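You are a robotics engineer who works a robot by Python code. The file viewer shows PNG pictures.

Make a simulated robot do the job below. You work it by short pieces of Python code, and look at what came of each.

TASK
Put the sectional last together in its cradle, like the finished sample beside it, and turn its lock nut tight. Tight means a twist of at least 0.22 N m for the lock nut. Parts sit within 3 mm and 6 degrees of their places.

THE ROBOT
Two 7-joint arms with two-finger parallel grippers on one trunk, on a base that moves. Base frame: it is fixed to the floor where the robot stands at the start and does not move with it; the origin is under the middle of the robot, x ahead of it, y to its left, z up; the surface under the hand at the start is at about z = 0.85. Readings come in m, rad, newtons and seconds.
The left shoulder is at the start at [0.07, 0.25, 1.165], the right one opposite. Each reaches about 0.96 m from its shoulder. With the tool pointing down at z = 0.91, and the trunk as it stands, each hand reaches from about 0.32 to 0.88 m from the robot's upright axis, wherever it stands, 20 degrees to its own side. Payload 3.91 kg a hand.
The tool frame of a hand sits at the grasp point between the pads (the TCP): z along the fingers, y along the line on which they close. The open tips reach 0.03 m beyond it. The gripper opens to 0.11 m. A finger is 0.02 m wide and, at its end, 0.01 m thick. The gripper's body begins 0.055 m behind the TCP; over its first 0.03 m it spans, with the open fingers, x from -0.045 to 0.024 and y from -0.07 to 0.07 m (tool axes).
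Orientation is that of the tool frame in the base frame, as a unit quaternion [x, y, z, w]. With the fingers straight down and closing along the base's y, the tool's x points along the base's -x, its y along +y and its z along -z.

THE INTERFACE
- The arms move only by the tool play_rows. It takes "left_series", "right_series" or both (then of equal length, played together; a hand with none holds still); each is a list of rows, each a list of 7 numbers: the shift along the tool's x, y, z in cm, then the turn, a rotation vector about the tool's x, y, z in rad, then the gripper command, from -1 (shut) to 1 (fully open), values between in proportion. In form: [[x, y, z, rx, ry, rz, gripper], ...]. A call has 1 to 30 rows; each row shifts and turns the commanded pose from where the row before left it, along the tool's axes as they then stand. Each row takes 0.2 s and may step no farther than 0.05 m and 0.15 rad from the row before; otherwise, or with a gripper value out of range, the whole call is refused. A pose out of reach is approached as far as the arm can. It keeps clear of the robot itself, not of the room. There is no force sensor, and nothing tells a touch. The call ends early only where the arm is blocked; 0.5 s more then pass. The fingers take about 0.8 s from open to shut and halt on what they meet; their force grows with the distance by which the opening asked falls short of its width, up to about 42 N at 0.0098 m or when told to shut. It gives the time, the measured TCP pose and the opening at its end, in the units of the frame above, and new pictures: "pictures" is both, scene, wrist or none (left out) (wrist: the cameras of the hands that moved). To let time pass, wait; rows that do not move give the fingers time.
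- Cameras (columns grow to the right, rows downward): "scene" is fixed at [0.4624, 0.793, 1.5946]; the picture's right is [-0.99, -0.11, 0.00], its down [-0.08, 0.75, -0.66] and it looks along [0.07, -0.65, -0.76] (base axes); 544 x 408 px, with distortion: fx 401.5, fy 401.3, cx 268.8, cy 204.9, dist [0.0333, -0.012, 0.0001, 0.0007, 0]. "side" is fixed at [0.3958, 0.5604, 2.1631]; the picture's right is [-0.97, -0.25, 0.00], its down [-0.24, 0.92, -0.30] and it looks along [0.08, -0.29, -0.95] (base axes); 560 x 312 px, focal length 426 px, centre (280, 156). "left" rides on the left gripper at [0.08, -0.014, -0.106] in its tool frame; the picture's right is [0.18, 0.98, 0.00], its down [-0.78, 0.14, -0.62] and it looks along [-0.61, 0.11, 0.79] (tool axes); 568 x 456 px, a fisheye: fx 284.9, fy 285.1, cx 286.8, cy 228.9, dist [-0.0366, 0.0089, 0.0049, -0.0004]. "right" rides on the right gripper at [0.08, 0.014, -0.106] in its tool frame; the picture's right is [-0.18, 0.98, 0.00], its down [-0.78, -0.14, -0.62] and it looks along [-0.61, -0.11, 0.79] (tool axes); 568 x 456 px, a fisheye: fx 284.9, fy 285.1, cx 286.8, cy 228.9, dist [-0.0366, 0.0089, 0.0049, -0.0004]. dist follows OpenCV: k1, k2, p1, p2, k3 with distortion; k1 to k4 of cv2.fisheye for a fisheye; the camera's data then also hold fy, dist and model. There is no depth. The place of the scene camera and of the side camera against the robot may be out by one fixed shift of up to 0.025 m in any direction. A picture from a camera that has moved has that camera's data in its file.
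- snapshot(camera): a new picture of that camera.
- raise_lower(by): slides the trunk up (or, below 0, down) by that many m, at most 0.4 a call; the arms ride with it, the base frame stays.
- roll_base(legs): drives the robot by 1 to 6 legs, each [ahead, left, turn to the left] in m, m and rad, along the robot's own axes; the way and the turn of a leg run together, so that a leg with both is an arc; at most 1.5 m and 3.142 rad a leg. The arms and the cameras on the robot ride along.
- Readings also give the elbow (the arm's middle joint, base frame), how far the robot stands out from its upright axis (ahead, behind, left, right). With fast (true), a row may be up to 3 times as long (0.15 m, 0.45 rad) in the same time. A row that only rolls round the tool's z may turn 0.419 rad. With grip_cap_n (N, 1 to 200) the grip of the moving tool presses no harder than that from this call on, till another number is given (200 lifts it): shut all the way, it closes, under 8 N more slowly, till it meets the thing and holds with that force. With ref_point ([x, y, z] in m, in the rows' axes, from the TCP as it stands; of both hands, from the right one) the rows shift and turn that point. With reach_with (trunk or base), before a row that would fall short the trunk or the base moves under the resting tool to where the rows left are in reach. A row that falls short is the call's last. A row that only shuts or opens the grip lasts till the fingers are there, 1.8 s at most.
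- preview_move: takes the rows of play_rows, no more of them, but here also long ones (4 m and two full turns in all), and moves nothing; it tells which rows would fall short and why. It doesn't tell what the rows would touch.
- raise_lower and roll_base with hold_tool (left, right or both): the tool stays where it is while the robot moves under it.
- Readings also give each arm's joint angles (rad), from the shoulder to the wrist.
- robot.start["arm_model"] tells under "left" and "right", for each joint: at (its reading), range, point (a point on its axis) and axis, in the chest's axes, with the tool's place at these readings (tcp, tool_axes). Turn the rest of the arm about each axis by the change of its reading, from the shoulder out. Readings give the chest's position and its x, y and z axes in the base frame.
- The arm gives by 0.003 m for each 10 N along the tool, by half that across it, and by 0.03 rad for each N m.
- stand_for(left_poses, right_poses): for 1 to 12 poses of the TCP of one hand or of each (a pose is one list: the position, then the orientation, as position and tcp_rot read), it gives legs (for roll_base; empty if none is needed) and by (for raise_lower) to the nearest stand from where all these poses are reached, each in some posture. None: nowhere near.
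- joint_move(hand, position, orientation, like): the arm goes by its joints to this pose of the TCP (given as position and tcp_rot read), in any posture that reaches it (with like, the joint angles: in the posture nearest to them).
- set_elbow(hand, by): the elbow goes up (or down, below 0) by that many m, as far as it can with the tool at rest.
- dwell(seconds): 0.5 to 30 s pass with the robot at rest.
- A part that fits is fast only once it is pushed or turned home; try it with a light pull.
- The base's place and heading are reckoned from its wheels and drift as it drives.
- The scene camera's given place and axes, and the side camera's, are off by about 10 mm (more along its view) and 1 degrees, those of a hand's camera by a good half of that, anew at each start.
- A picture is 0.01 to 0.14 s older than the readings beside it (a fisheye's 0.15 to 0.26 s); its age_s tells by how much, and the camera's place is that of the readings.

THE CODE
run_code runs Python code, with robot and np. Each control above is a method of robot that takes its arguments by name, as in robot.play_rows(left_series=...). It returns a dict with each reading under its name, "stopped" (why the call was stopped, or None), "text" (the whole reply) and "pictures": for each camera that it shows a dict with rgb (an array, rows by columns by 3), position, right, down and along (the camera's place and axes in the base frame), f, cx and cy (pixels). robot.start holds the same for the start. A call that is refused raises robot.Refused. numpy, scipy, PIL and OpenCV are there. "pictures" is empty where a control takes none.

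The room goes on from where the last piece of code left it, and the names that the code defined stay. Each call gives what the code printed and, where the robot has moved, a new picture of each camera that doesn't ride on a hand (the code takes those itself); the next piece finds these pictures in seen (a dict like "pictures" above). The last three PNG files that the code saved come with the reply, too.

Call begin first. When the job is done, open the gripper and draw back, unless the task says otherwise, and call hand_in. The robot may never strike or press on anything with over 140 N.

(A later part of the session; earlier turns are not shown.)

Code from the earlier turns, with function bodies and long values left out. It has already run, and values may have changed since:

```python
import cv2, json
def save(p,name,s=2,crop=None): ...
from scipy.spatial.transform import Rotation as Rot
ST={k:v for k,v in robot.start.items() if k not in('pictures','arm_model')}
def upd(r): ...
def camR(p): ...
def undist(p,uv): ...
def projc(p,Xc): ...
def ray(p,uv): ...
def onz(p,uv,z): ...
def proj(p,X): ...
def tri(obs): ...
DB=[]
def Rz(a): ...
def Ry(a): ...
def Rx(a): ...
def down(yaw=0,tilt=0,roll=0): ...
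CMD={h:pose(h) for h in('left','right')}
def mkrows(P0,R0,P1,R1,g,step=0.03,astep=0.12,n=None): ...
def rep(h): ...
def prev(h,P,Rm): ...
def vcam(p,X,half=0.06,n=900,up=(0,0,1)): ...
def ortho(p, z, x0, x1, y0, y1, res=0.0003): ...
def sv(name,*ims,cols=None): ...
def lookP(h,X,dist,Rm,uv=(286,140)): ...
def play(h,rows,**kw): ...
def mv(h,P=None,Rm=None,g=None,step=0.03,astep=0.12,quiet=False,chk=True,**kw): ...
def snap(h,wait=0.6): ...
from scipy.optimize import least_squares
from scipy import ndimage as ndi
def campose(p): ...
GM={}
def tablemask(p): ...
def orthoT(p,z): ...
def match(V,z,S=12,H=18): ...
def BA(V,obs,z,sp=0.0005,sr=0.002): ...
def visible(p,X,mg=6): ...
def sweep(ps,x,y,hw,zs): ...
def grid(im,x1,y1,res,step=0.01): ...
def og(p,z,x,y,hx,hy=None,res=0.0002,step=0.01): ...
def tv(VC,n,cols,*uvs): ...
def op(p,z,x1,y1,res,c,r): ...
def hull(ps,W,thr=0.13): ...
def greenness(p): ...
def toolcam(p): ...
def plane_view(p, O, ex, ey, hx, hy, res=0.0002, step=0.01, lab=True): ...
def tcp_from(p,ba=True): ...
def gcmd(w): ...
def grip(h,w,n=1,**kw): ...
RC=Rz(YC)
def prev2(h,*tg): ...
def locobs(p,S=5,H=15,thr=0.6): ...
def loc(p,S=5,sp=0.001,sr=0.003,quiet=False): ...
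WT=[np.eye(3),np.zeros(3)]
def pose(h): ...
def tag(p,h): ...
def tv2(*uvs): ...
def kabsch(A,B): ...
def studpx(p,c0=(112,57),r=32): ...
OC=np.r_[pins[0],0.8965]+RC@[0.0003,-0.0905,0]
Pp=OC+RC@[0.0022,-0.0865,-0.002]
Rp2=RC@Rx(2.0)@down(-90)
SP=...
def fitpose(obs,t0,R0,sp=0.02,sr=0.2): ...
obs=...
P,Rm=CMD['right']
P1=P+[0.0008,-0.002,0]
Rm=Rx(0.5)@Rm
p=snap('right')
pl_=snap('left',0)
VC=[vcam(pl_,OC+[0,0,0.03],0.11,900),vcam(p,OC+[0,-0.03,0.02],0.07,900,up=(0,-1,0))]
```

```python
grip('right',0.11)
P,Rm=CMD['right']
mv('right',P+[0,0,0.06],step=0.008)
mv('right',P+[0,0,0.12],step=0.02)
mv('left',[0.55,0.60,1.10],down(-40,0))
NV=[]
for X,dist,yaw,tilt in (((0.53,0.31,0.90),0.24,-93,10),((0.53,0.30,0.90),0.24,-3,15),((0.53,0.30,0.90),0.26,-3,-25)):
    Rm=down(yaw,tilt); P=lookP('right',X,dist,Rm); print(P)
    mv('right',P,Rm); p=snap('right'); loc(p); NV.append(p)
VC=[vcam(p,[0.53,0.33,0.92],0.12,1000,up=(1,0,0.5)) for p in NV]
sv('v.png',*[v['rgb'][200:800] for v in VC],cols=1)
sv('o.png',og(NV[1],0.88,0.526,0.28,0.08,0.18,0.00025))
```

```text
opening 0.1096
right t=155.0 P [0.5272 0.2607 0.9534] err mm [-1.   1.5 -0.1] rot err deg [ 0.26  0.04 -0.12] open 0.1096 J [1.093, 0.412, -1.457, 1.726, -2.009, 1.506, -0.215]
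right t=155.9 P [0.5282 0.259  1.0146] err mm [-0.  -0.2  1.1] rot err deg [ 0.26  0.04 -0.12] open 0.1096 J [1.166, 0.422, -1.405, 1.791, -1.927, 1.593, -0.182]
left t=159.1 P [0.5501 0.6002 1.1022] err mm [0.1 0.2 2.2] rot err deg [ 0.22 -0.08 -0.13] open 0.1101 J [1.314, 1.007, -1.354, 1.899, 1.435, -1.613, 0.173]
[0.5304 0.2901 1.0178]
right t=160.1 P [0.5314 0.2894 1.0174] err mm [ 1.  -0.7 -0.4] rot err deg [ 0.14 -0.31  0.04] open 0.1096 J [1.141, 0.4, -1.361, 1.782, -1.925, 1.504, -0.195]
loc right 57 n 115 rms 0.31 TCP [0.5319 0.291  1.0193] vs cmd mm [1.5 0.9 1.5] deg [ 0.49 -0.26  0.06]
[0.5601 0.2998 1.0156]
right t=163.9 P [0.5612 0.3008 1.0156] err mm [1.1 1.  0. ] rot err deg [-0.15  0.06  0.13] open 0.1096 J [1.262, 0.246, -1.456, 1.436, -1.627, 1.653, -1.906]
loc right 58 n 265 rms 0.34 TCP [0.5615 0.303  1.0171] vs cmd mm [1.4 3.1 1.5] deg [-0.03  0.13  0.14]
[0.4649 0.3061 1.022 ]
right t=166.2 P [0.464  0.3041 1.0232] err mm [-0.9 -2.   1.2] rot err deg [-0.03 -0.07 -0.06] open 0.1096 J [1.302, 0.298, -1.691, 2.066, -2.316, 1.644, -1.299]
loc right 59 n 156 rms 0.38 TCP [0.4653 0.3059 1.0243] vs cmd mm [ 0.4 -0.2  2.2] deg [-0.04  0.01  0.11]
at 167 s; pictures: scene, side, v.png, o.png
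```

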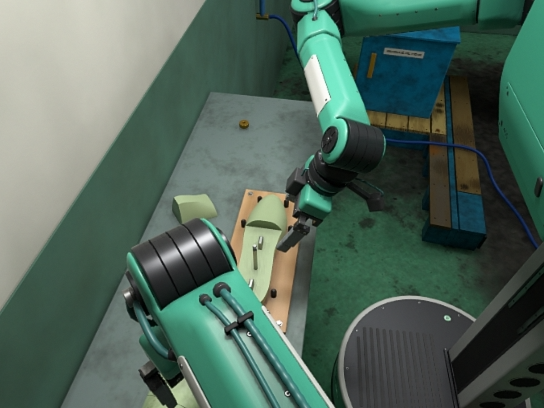

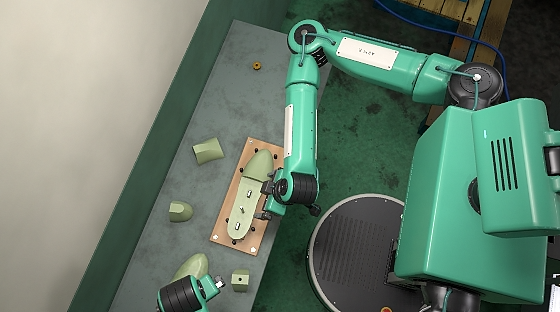

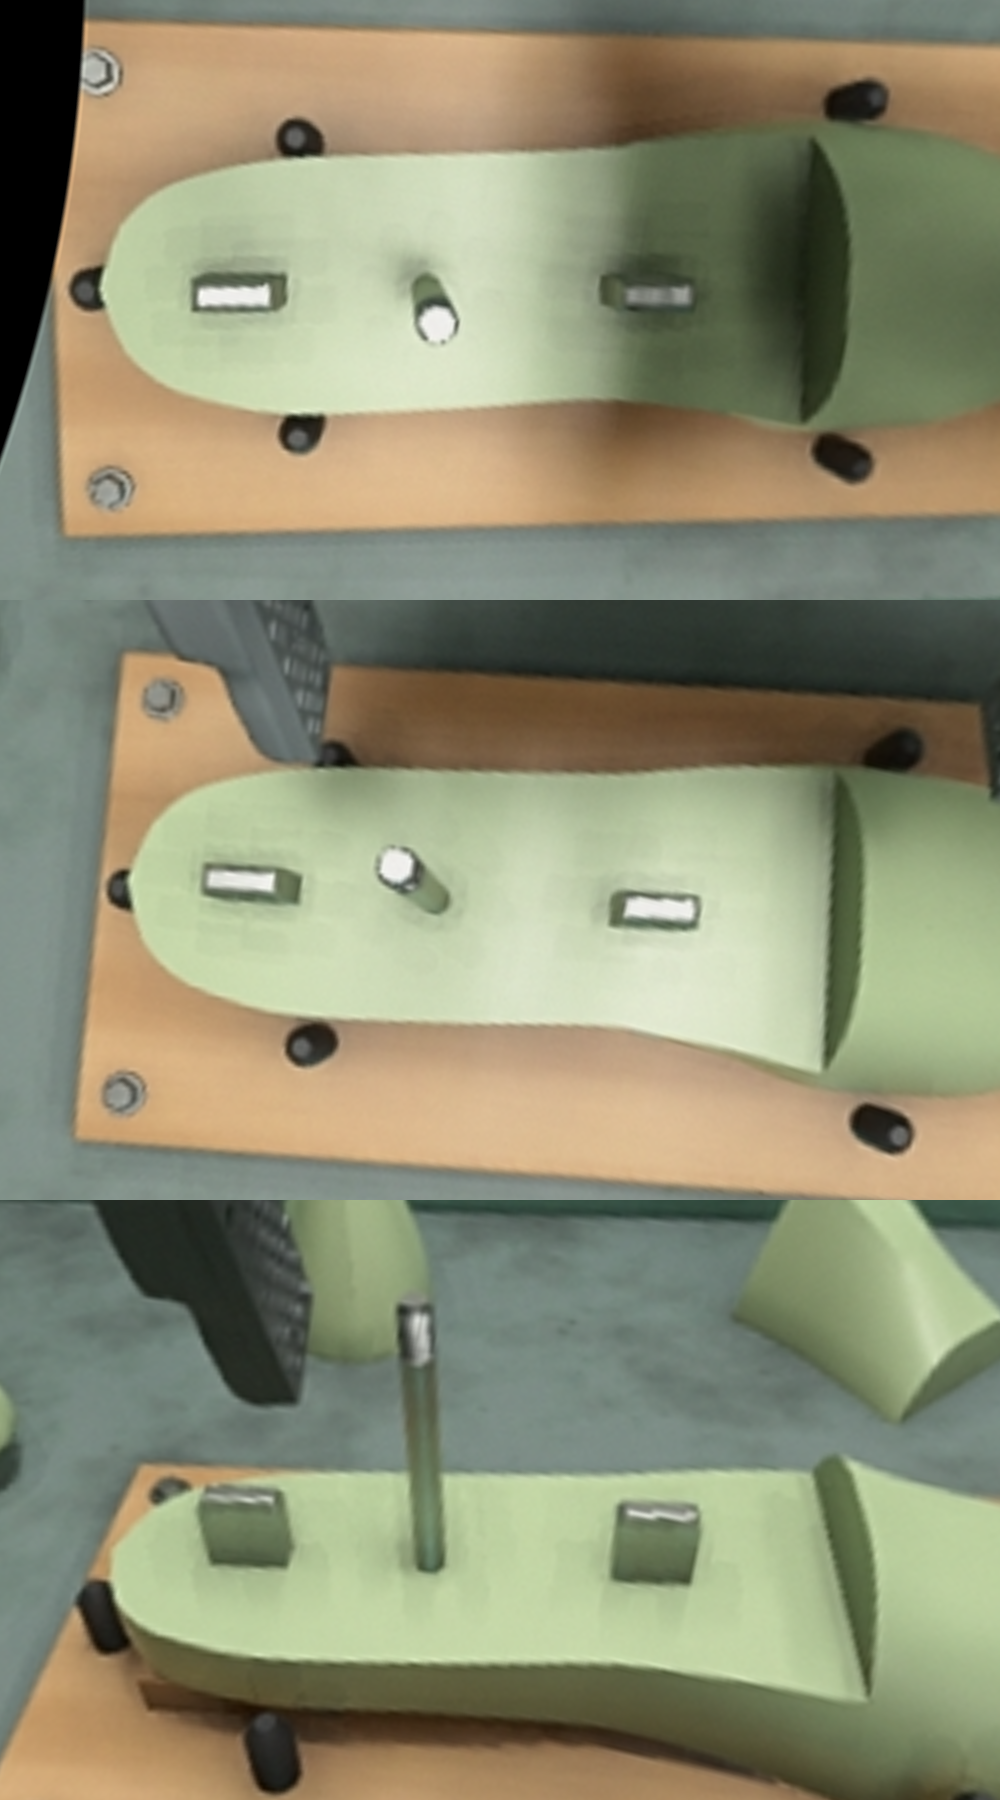

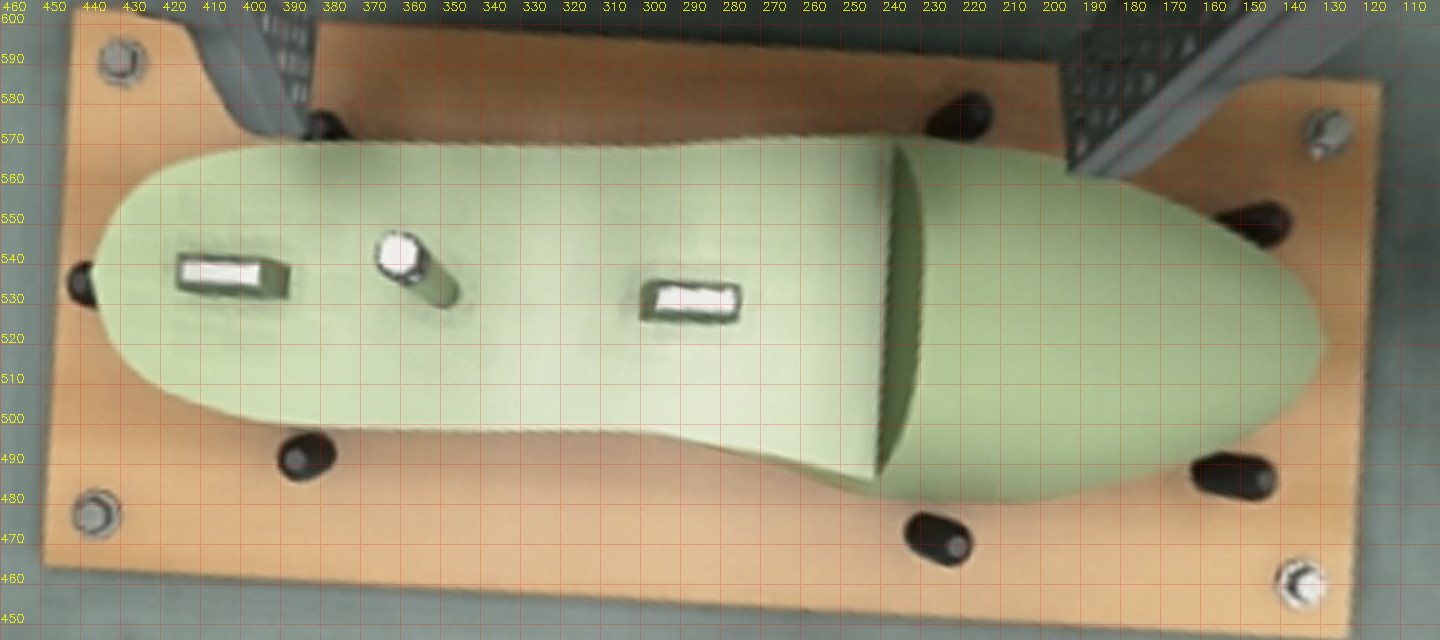

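```python
def ob(k,u,v,w=1): return (VC[int(v//600)],SP[k],(u,v%600+200.),w)
obs=[ob('st',437,325),ob('st',396,866),ob('st',414,1299),ob('kh',233,296),ob('kh',239,880),ob('kh',239,1497),ob('kf',658,296),ob('kf',660,909),ob('kf',660,1511),ob('sb',430,1563,.5),ob('sb',426,287,.5),ob('sb',434,900,.5),ob('ht',102,291,.5),ob('ht',131,881,.5),ob('cn',803,424,.3),ob('cn',824,1071,.3),ob('cn',869,1699,.3),ob('cf',812,137,.3),ob('cf',836,772,.3)]
tS,RSn=fitpose(obs,OC,RC)
IV=[]
for X,dist,yaw,tilt in (((0.69,0.19,0.87),0.23,40,5),((0.69,0.19,0.87),0.23,-45,-10),((0.69,0.19,0.87),0.23,-90,0),((0.72,0.41,0.88),0.25,0,-15),((0.72,0.41,0.88),0.25,40,-15)):
    Rm=down(yaw,tilt); P=lookP('right',X,dist,Rm); print(P)
    mv('right',P,Rm); p=snap('right'); loc(p); IV.append(p)
sv('v.png',*IV,cols=3)
```

```text
res px [1.2 0.4 0.6 0.5 0.9 0.5 0.7 0.3 0.4 0.3 0.3 0.4 0.5 0.3 0.3 0.1 0.1 0.2 0.1] t [0.5315 0.3472 0.8969] ZYX [-3.13  0.05 -0.1 ]
[0.6987 0.1983 0.9794]
right t=169.0 P [0.698  0.1976 0.9802] err mm [-0.7 -0.7  0.8] rot err deg [0.38 0.26 0.  ] open 0.1096 J [1.375, 0.291, -1.649, 1.122, -1.667, 1.45, -2.991]
loc right 60 n 233 rms 0.34 TCP [0.6974 0.1985 0.9809] vs cmd mm [-1.3  0.2  1.5] deg [ 0.28 -0.02  0.11]
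[0.6787 0.2023 0.9788]
right t=172.6 P [0.6777 0.2029 0.9784] err mm [-1.   0.6 -0.4] rot err deg [-0.25 -0.07  0.15] open 0.1096 J [1.349, 0.344, -1.641, 1.346, -1.923, 1.426, -1.3]
loc right 61 n 243 rms 0.32 TCP [0.679  0.2049 0.9798] vs cmd mm [0.3 2.6 1. ] deg [ 0.3  -0.13  0.22]
[0.6908 0.1875 0.98  ]
right t=175.0 P [0.6906 0.1873 0.9815] err mm [-0.2 -0.2  1.5] rot err deg [ 0.16  0.   -0.  ] open 0.1096 J [1.29, 0.368, -1.503, 1.239, -1.81, 1.447, -0.691]
loc right 62 n 123 rms 0.47 TCP [0.6926 0.1902 0.9814] vs cmd mm [1.9 2.6 1.4] deg [ 0.1  -0.06  0.15]
[0.6825 0.412  1.0033]
right t=178.9 P [0.6825 0.4109 1.0045] err mm [-0.  -1.1  1.2] rot err deg [ 0.14 -0.17 -0.21] open 0.1096 J [1.403, -0.058, -1.689, 1.075, -1.923, 1.293, -1.925]
loc right 63 n 215 rms 0.26 TCP [0.6829 0.415  1.0061] vs cmd mm [0.4 3.  2.7] deg [-0.    0.01  0.01]
[0.69   0.3875 1.0033]
right t=181.0 P [0.6913 0.3882 1.0043] err mm [1.3 0.7 1. ] rot err deg [ 0.03  0.09 -0.12] open 0.1096 J [1.395, 0.058, -1.653, 1.136, -1.805, 1.171, -2.709]
loc right 64 n 228 rms 0.31 TCP [0.6904 0.391  1.0057] vs cmd mm [0.4 3.5 2.4] deg [ 0.04 -0.46  0.04]
at 182 s; pictures: scene, side, v.png
```

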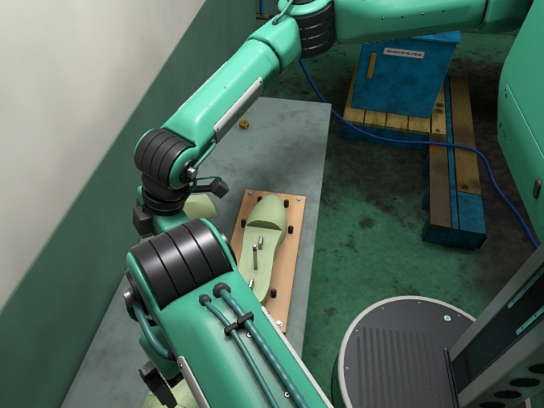

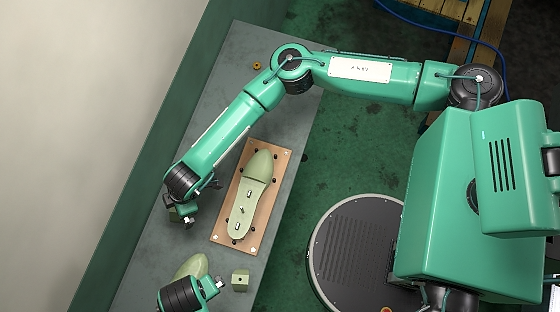

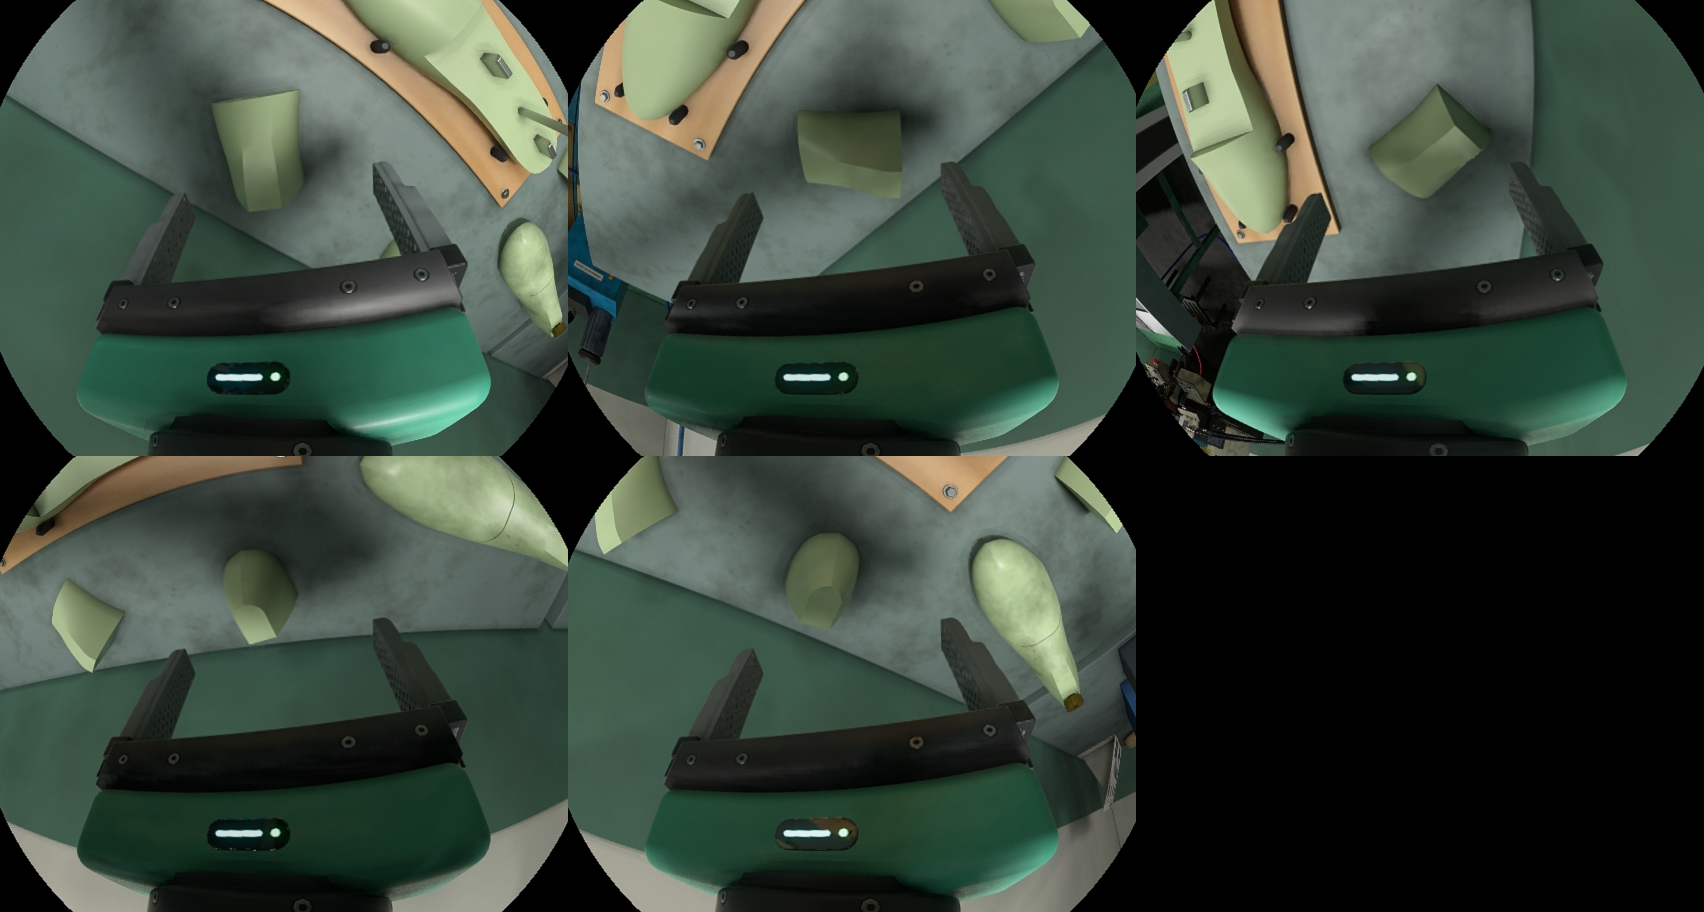

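```python
def enh(im):
    a=im.astype(float); a=a/np.percentile(a,99.5)*240; return np.clip(a,0,255).astype(np.uint8)
pv=[IV[0],IV[1],IV[2],DB[40],DB[57],NV[2]]
VC=[vcam(p,[0.695,0.195,0.875],0.065,600,up=(1,0.7,1)) for p in pv]
sv('v.png',*[enh(v['rgb']) for v in VC],cols=3)
sv('o.png',enh(og(IV[0],0.850,0.70,0.195,0.07,0.07,0.0002)),enh(og(IV[1],0.850,0.70,0.195,0.07,0.07,0.0002)))
```

```text
at 182 s; pictures: v.png, o.png
```

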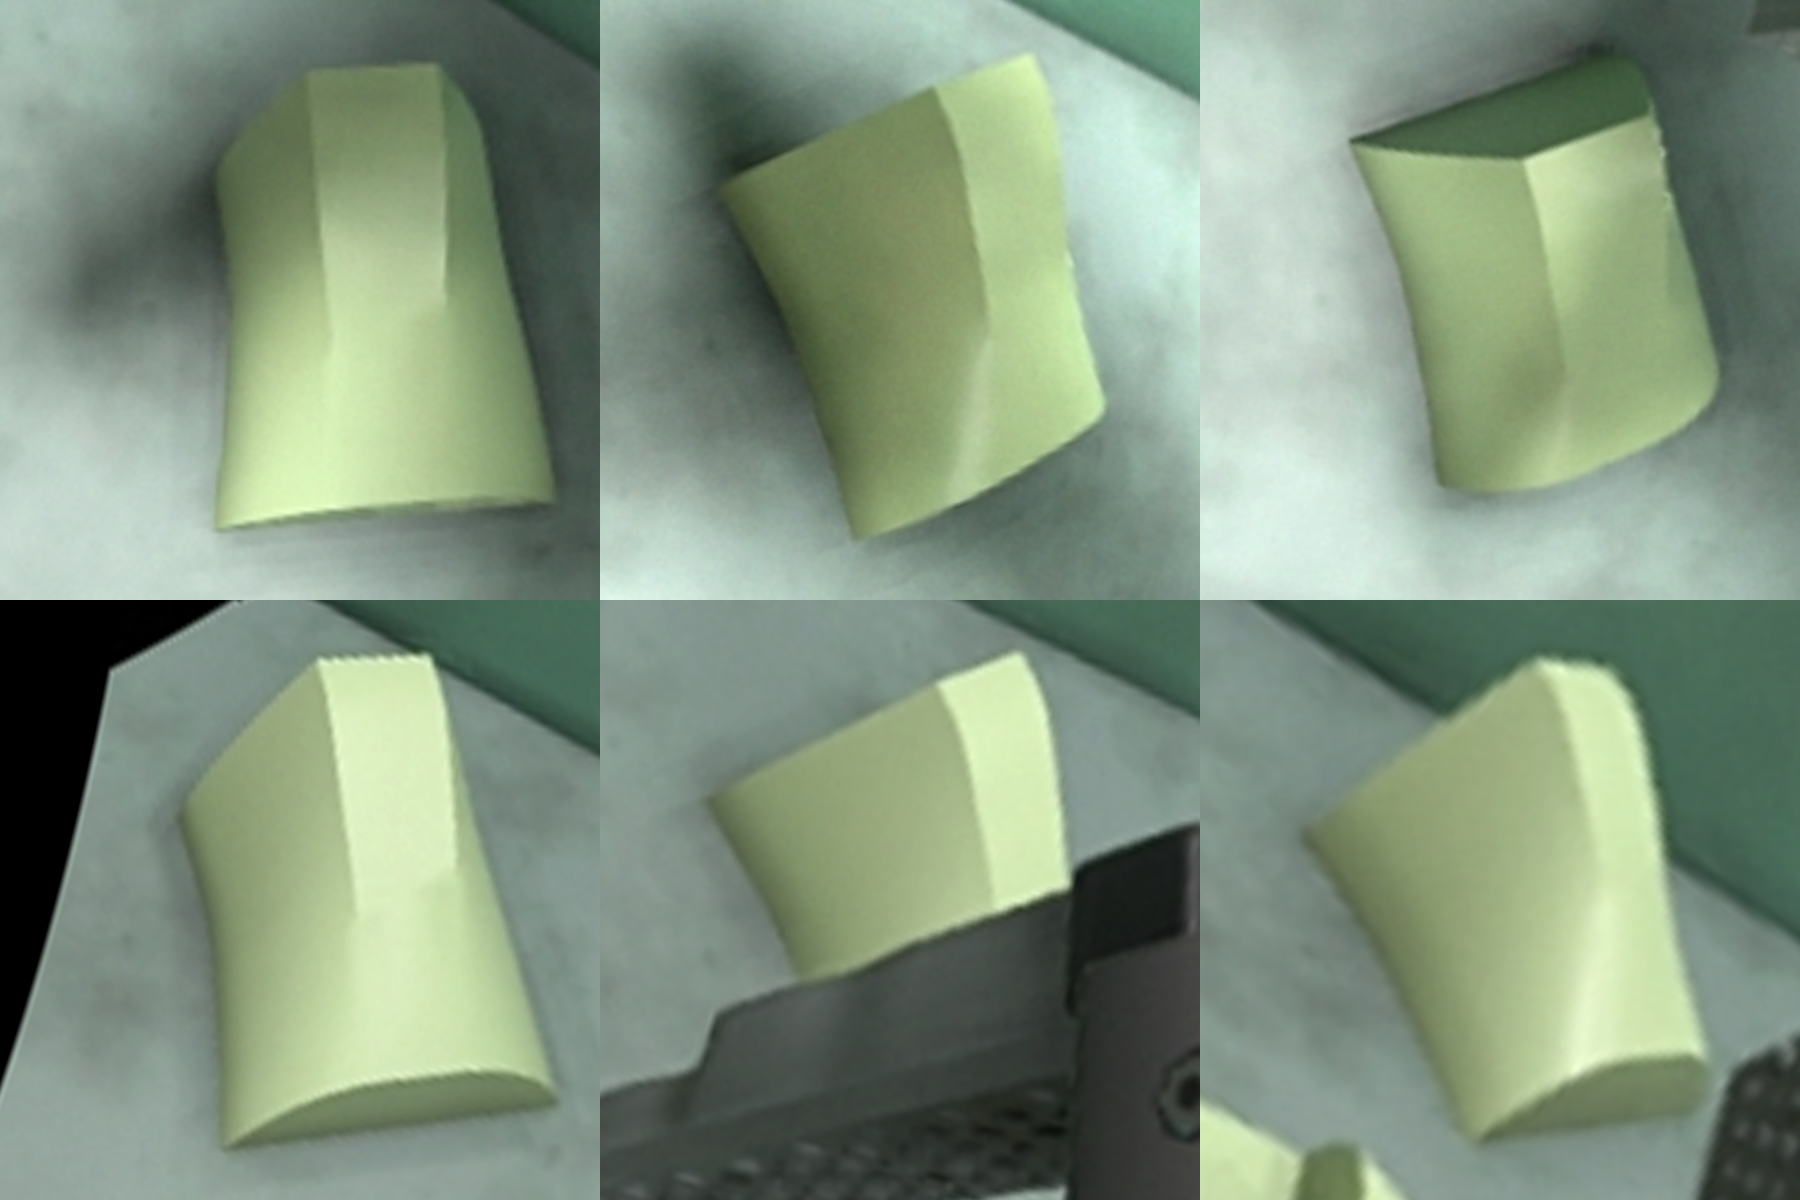

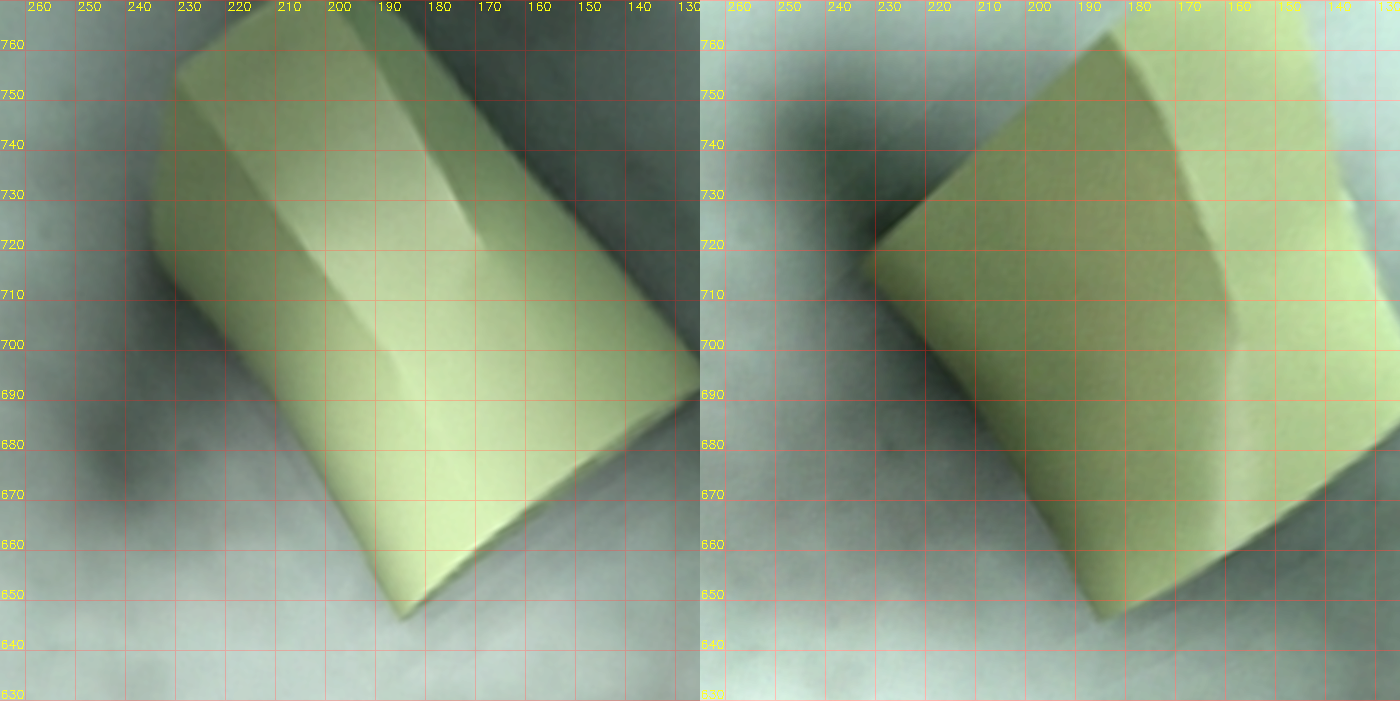

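```python
I={}
I['fn']=tv(VC,600,3,(217,530),(860,541),(224,1149),(1476,1142))
I['ff']=tv(VC,600,3,(555,501),(558,1104))
I['bn']=tv(VC,600,3,(720,188),(1351,143),(707,797),(1307,829))
I['tn']=tv(VC,600,3,(307,72),(936,87),(1524,160),(319,660),(939,682))
I['tf']=tv(VC,600,3,(440,65),(1032,53),(1650,116),(430,655),(1021,651))
for k,v in I.items(): print(k,v)
print(onz(VC[0],(555,501),0.85),onz(VC[3],(558,504),0.85))
pv=[IV[3],IV[4],DB[41],DB[53],DB[9],DB[57]]
VC=[vcam(p,[0.722,0.412,0.88],0.055,600,up=(1,0,1)) for p in pv]
sv('v.png',*[enh(v['rgb']) for v in VC],cols=3)
```

```text
fn (array([0.6458, 0.1842, 0.8517]), np.float64(1.7))
ff (array([0.6934, 0.1234, 0.8524]), np.float64(0.3))
bn (array([0.7162, 0.2332, 0.8532]), np.float64(2.4))
tn (array([0.7225, 0.2132, 0.9153]), np.float64(2.8))
tf (array([0.7382, 0.1934, 0.915 ]), np.float64(3.1))
[[0.694 0.123 0.85 ]] [[0.6949 0.1231 0.85  ]]
at 182 s; pictures: v.png
```

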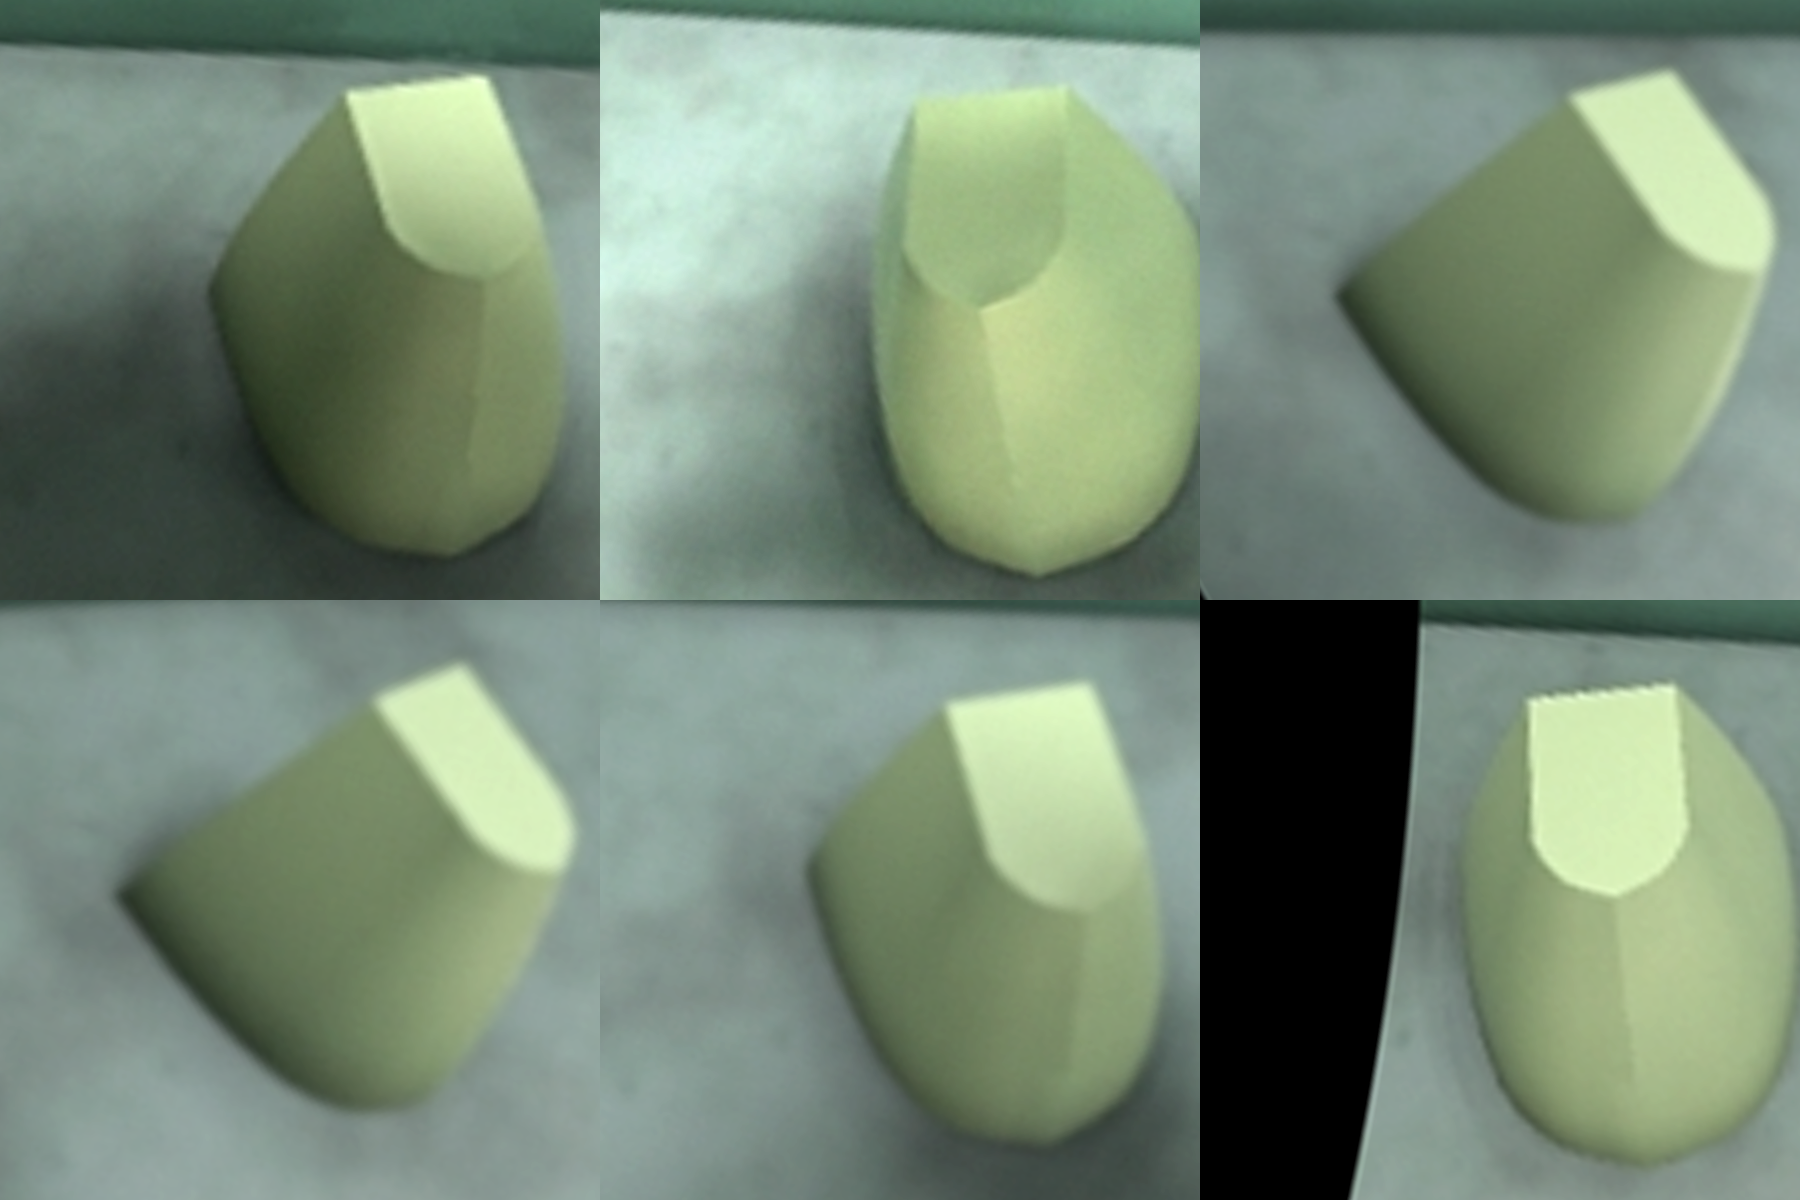

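```python
Hc={}
Hc['tl']=tv(VC,600,3,(346,93),(917,103),(1569,96),(374,699),(945,705),(1528,701))
Hc['tr']=tv(VC,600,3,(488,74),(1068,87),(1674,68),(464,661),(1091,680),(1676,683))
Hc['tt']=tv(VC,600,3,(485,279),(982,311),(1755,272),(560,873),(1086,912),(1615,895))
Hc['bl']=tv(VC,600,3,(210,292),(1336,294),(117,895),(808,870))
Hc['bt']=tv(VC,600,3,(447,557),(1037,577),(1046,1146))
for k,v in Hc.items(): print(k,v)
RI=Rz(-51.8); 
Imod=dict(fn=[-.0372,-.1027,0.0015],ff=[.040,-.1027,0.002],bn=[-.0323,-.0172,.003],tn=[-.0126,-.0245,.065],tf=[.0126,-.0245,.065])
OI,RI=kabsch(np.array(list(Imod.values())),np.array([I[k][0] for k in Imod]))
for p in(DB[5],DB[4],DB[3],DB[2]): loc(p,14,0.01,0.05)
pv=[DB[5],DB[4],DB[37],DB[53],DB[7],DB[14]]
loc(DB[14],14,0.01,0.05)
VC=[vcam(p,[0.485,0.575,0.89],0.05,600,up=(1,0,1)) for p in pv]
sv('v.png',*[enh(v['rgb']) for v in VC],cols=3)
```

```text
tl (array([0.7405, 0.4051, 0.9148]), np.float64(3.6))
tr (array([0.7446, 0.3799, 0.9153]), np.float64(4.8))
tt (array([0.7009, 0.3862, 0.9146]), np.float64(3.9))
bl (array([0.7442, 0.4276, 0.8513]), np.float64(1.0))
bt (array([0.6841, 0.3843, 0.8485]), np.float64(1.5))
res mm [0.1 0.1 0.1 0.1 0.2] t [0.7496 0.2183 0.8502] euler zyx [-51.89  -0.03  -0.07]
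loc left 5 n 142 rms 0.40 TCP [0.4976 0.5804 1.0095] vs cmd mm [ 1.3 -0.6 -0.4] deg [-0.12  0.21 -0.1 ]
loc left 4 n 138 rms 0.48 TCP [0.5685 0.7203 0.9991] vs cmd mm [-1.2  3.2  1. ] deg [ 0.06 -0.19 -0.05]
loc left 3 n 237 rms 0.48 TCP [0.6624 0.6905 1.0787] vs cmd mm [ 1.6  2.2 -1.3] deg [-0.15  0.12 -0.14]
loc left 2 n 289 rms 0.40 TCP [0.5797 0.5971 1.1022] vs cmd mm [ 1.3  2.4 -0.2] deg [-0.09  0.22 -0.04]
loc right 14 n 258 rms 0.31 TCP [0.5438 0.2455 1.0117] vs cmd mm [0.3 0.4 0.5] deg [0.03 0.1  0.09]
at 182 s; pictures: v.png
```

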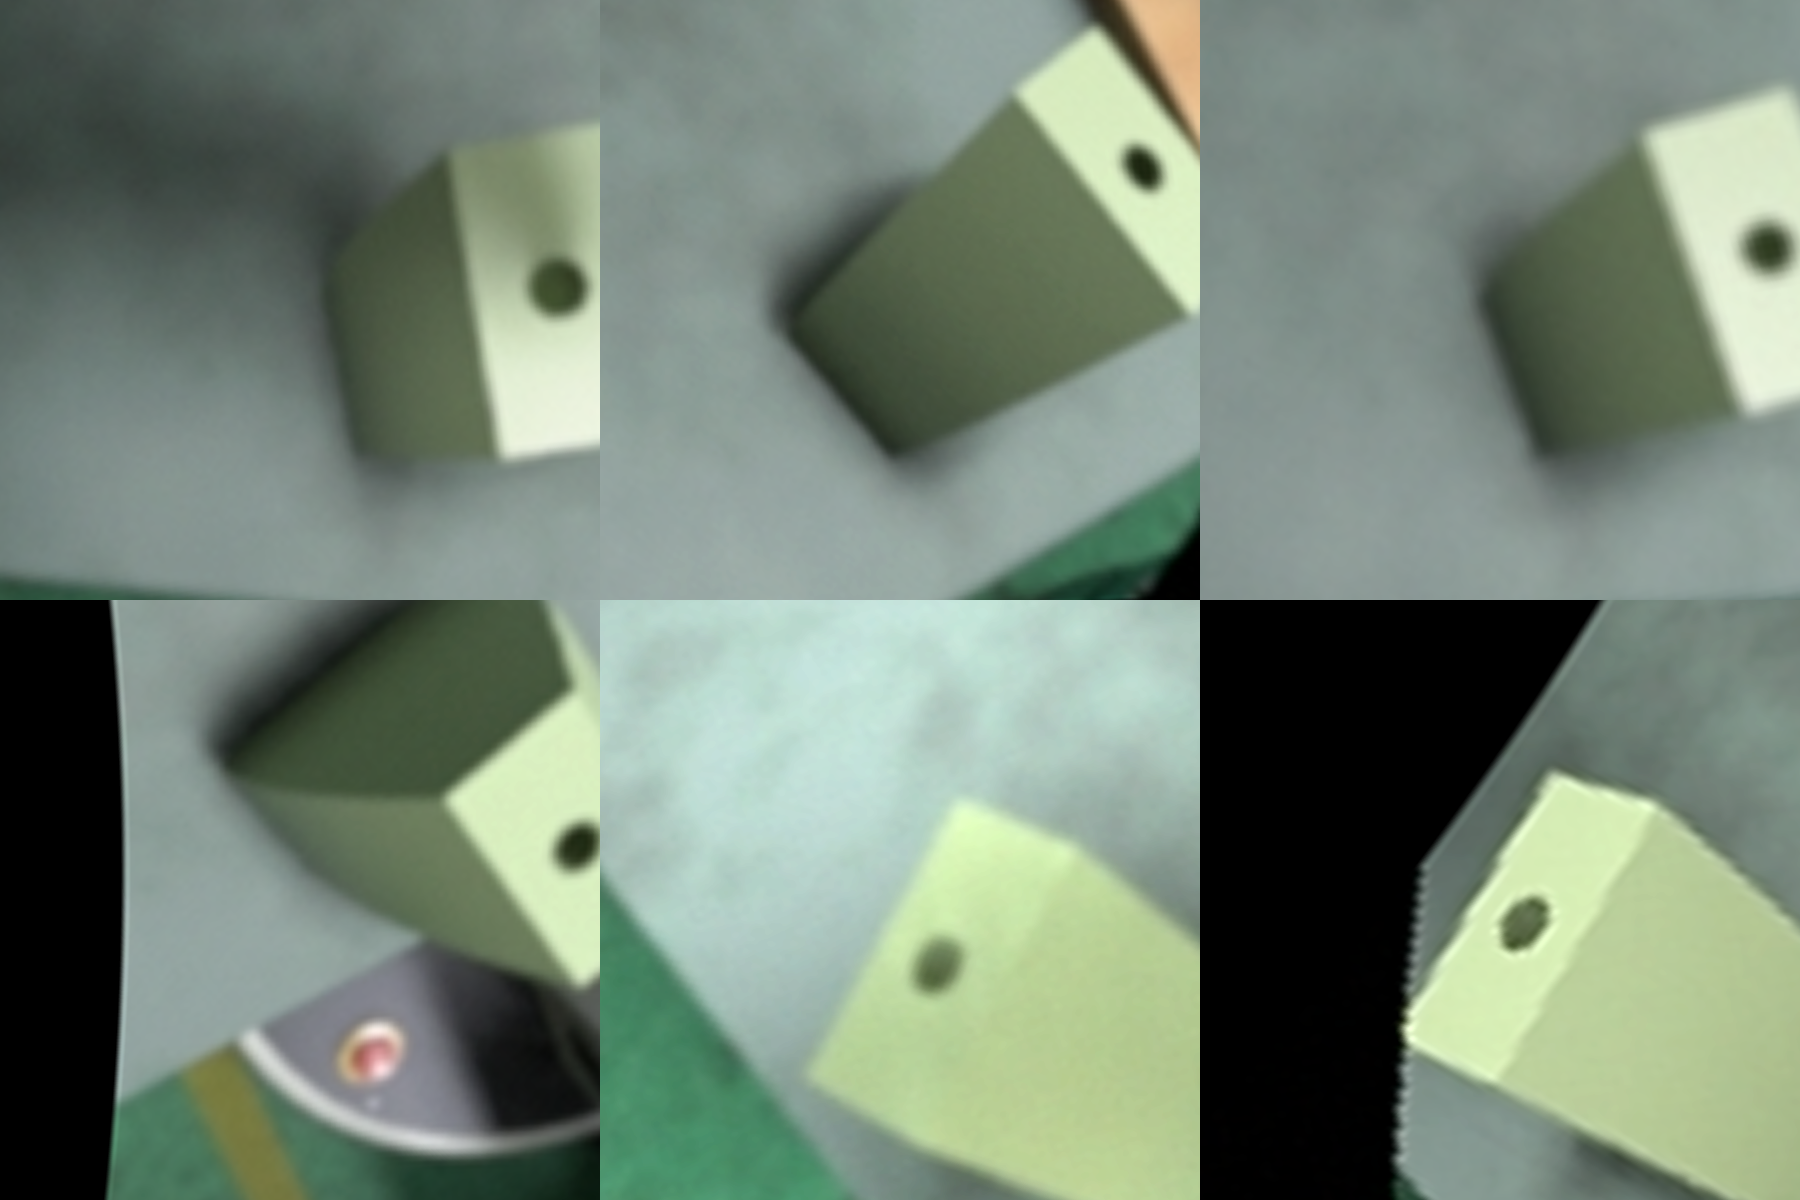

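```python
rays=[]
for p in DB:
    if 'd' not in p: continue
    im=cv2.GaussianBlur(p['rgb'],(0,0),1).astype(float); r,g,b=im[...,0],im[...,1],im[...,2]
    white=(r>110)&(r/(g+1)>0.96)&(r/(g+1)<1.12)&(b/(g+1)>0.85)&(b/(g+1)<1.0); green=(r/(g+1)<0.75)&(r/(g+1)>0.5)&(b/(g+1)>0.75)&(g>45)
    white=ndi.binary_opening(white,iterations=4); green=ndi.binary_opening(green,iterations=4)
    e=ndi.binary_dilation(white,iterations=3)&ndi.binary_dilation(green,iterations=3)&(GM[p['hand']]==0)
    yy,xx=np.nonzero(e)
    if len(yy)<60: continue
    o,d=ray(p,np.c_[xx,yy][::5]); k=d[:,0]>0.3
    if k.sum()>10: rays.append((p['id'],o,d[k]))
print([(r[0],len(r[2]),np.round(r[1][[0,2]],2)) for r in rays])
def f(x):
    n=np.array([np.cos(x[2]),-np.sin(x[2]),0]); e=[]
    for _,o,d in rays:
        t=(x[0]-(o-[0,0.25,0])@n)/(d@n); e+=list((o[2]+t*d[:,2]-x[1])/t*285)
    return np.array(e)
s=least_squares(f,[0.88,1.15,0.058],loss='cauchy'); print(s.x,np.median(np.abs(s.fun)))
```

```text
[(0, 38, array([0.35, 1.23])), (1, 83, array([0.42, 1.25])), (2, 33, array([0.53, 1.23])), (3, 51, array([0.6, 1.2])), (4, 28, array([0.47, 1.1 ])), (10, 26, array([0.49, 1.09])), (24, 16, array([0.45, 1.13])), (25, 90, array([0.3 , 1.07])), (27, 13, array([0.54, 1.13])), (32, 73, array([0.45, 1.19])), (37, 23, array([0.43, 1.24])), (39, 92, array([0.3 , 1.08])), (40, 22, array([0.51, 1.15])), (41, 32, array([0.62, 1.07])), (51, 30, array([0.62, 1.07])), (53, 25, array([0.63, 1.1 ])), (56, 24, array([0.63, 1.11])), (59, 90, array([0.34, 1.09])), (63, 61, array([0.57, 1.09])), (64, 23, array([0.59, 1.09]))]
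[0.8076 1.1014 0.0594] 0.5861688849508416
at 182 s; pictures: none, as the robot has not moved
```

```python
def sync(p):
    CMD[p['hand']]=tcp_from(p)
def look(h,S=5,s=False,wait=0.6):
    p=snap(h,wait); r=loc(p,S)
    if s and r is not None: sync(p)
    return p
WT[1]=np.array([0.0005,0.002,0.0])
for h in CMD: CMD[h]=(CMD[h][0]+WT[1],CMD[h][1])
OI=np.array([0.7496,0.2183,0.8502]); RI=Rz(-51.9)
Rg=down(38.1,-6); Pg=OI+RI@[0.0023,-0.047,0.0300]; print(Pg)
prev2('right',(Pg+[-0.01,0,0.10],Rg),(Pg,Rg))
mv('right',Pg+[-0.008,-0.006,0.10],Rg,g=gcmd(0.092))
mv('right',Pg+[0,0,0.045],step=0.012)
p=look('right',s=True); save(p,'r.png')
```

```text
[0.714  0.1875 0.8802]
8 every row is in reach
right t=183.5 P [0.7069 0.1823 0.9803] err mm [0.9 0.8 0.1] rot err deg [ 0.02 -0.06 -0.11] open 0.0916 J [1.388, 0.405, -1.672, 1.255, -1.705, 1.25, -2.923]
right t=185.0 P [0.7141 0.1874 0.9273] err mm [ 0.1 -0.1  2.1] rot err deg [-0.09 -0.1  -0.11] open 0.0916 J [1.316, 0.347, -1.691, 1.147, -1.733, 1.18, -2.962]
loc right 65 n 139 rms 0.35 TCP [0.7145 0.1875 0.927 ] vs cmd mm [0.5 0.1 1.8] deg [-0.13 -0.02  0.  ]
at 186 s; pictures: scene, side, r.png
```

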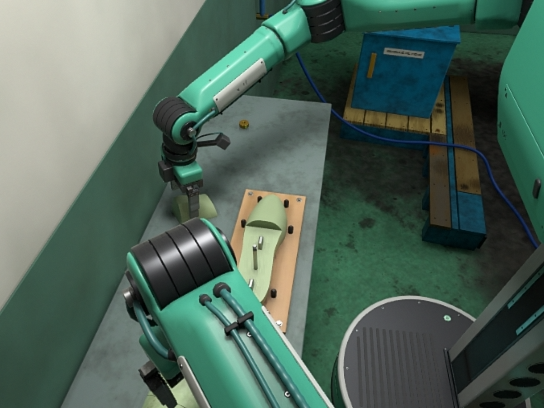

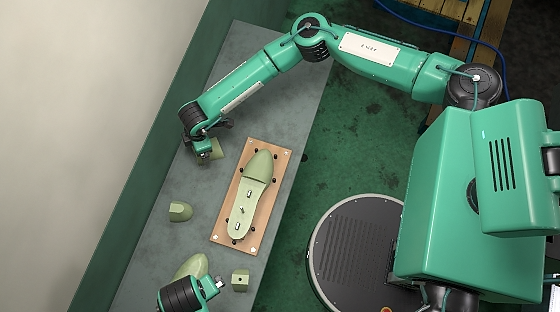

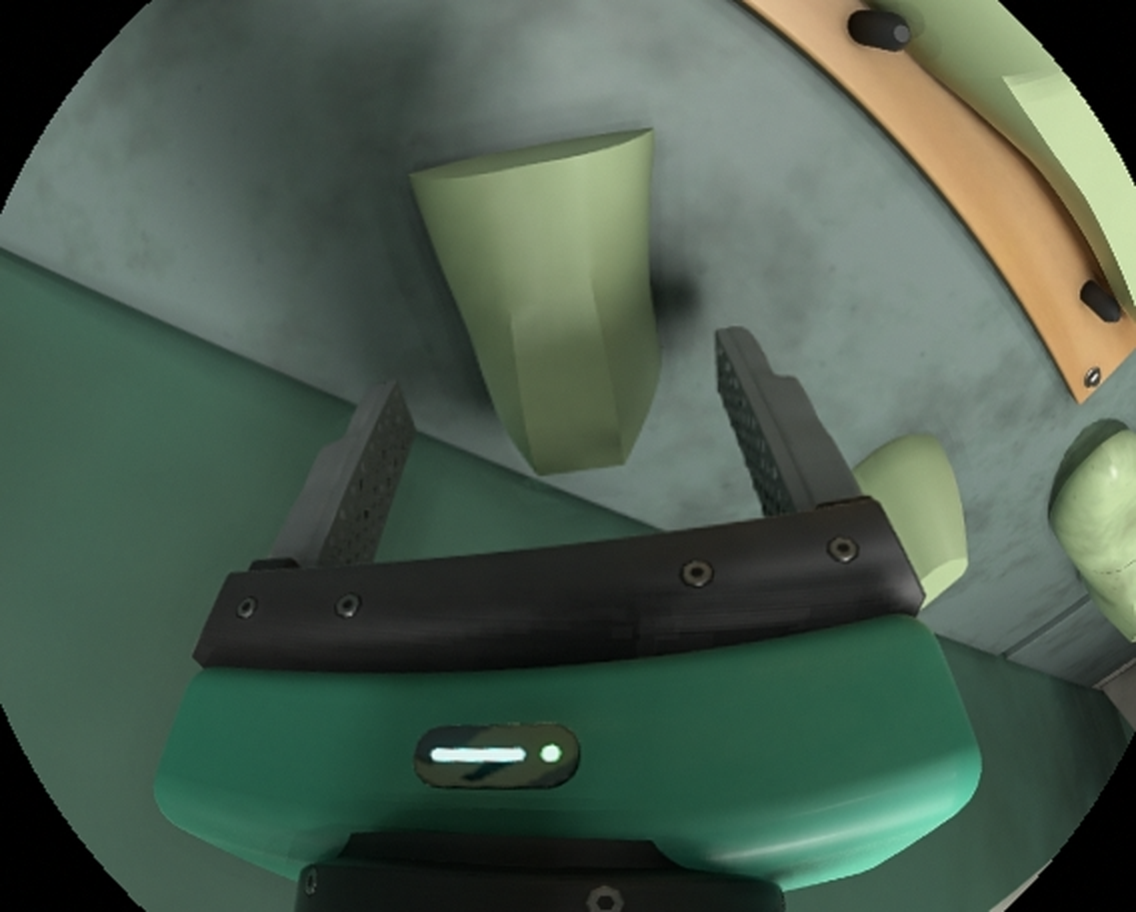

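```python
mv('right',Pg,Rg,step=0.008)
p0=look('right')
grip('right',0.0,grip_cap_n=25)
pa=look('right')
mv('right',Pg+[0,0,0.007],step=0.002)
pb=look('right'); pc=look('right',wait=5); print(ST['right_opening'])
sv('v.png',p0,pa,pb,pc,cols=2)
def diffim(a,b): return np.stack([a['rgb'][...,1],b['rgb'][...,1],b['rgb'][...,1]],-1)
sv('o.png',*[cv2.resize(diffim(a,b)[40:300,170:400],None,fx=2.5,fy=2.5,interpolation=cv2.INTER_CUBIC) for a,b in((p0,pa),(pa,pb),(pb,pc))])
```

```text
right t=187.2 P [0.7137 0.1874 0.8818] err mm [-0.3 -0.1  1.6] rot err deg [ 0.02 -0.06 -0.11] open 0.0916 J [1.286, 0.304, -1.773, 1.058, -1.696, 1.084, -2.993]
loc right 66 n 104 rms 0.36 TCP [0.7138 0.1885 0.8814] vs cmd mm [-0.2  1.   1.2] deg [-0.1   0.08  0.05]
opening 0.0717
loc right 67 n 108 rms 0.35 TCP [0.7147 0.1876 0.8814] vs cmd mm [0.6 0.1 1.2] deg [-0.11  0.08  0.1 ]
right t=190.7 P [0.713  0.1877 0.8836] err mm [-1.   0.2 -3.6] rot err deg [-0.03  0.05  0.  ] open 0.0717 J [1.292, 0.311, -1.772, 1.07, -1.696, 1.089, -2.988]
loc right 68 n 105 rms 0.36 TCP [0.7138 0.1879 0.8851] vs cmd mm [-0.2  0.4 -2.1] deg [-0.13  0.12  0.06]
loc right 69 n 106 rms 0.35 TCP [0.7137 0.1881 0.885 ] vs cmd mm [-0.3  0.6 -2.2] deg [-0.13  0.12  0.09]
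0.0717
at 196 s; pictures: scene, side, v.png, o.png
```

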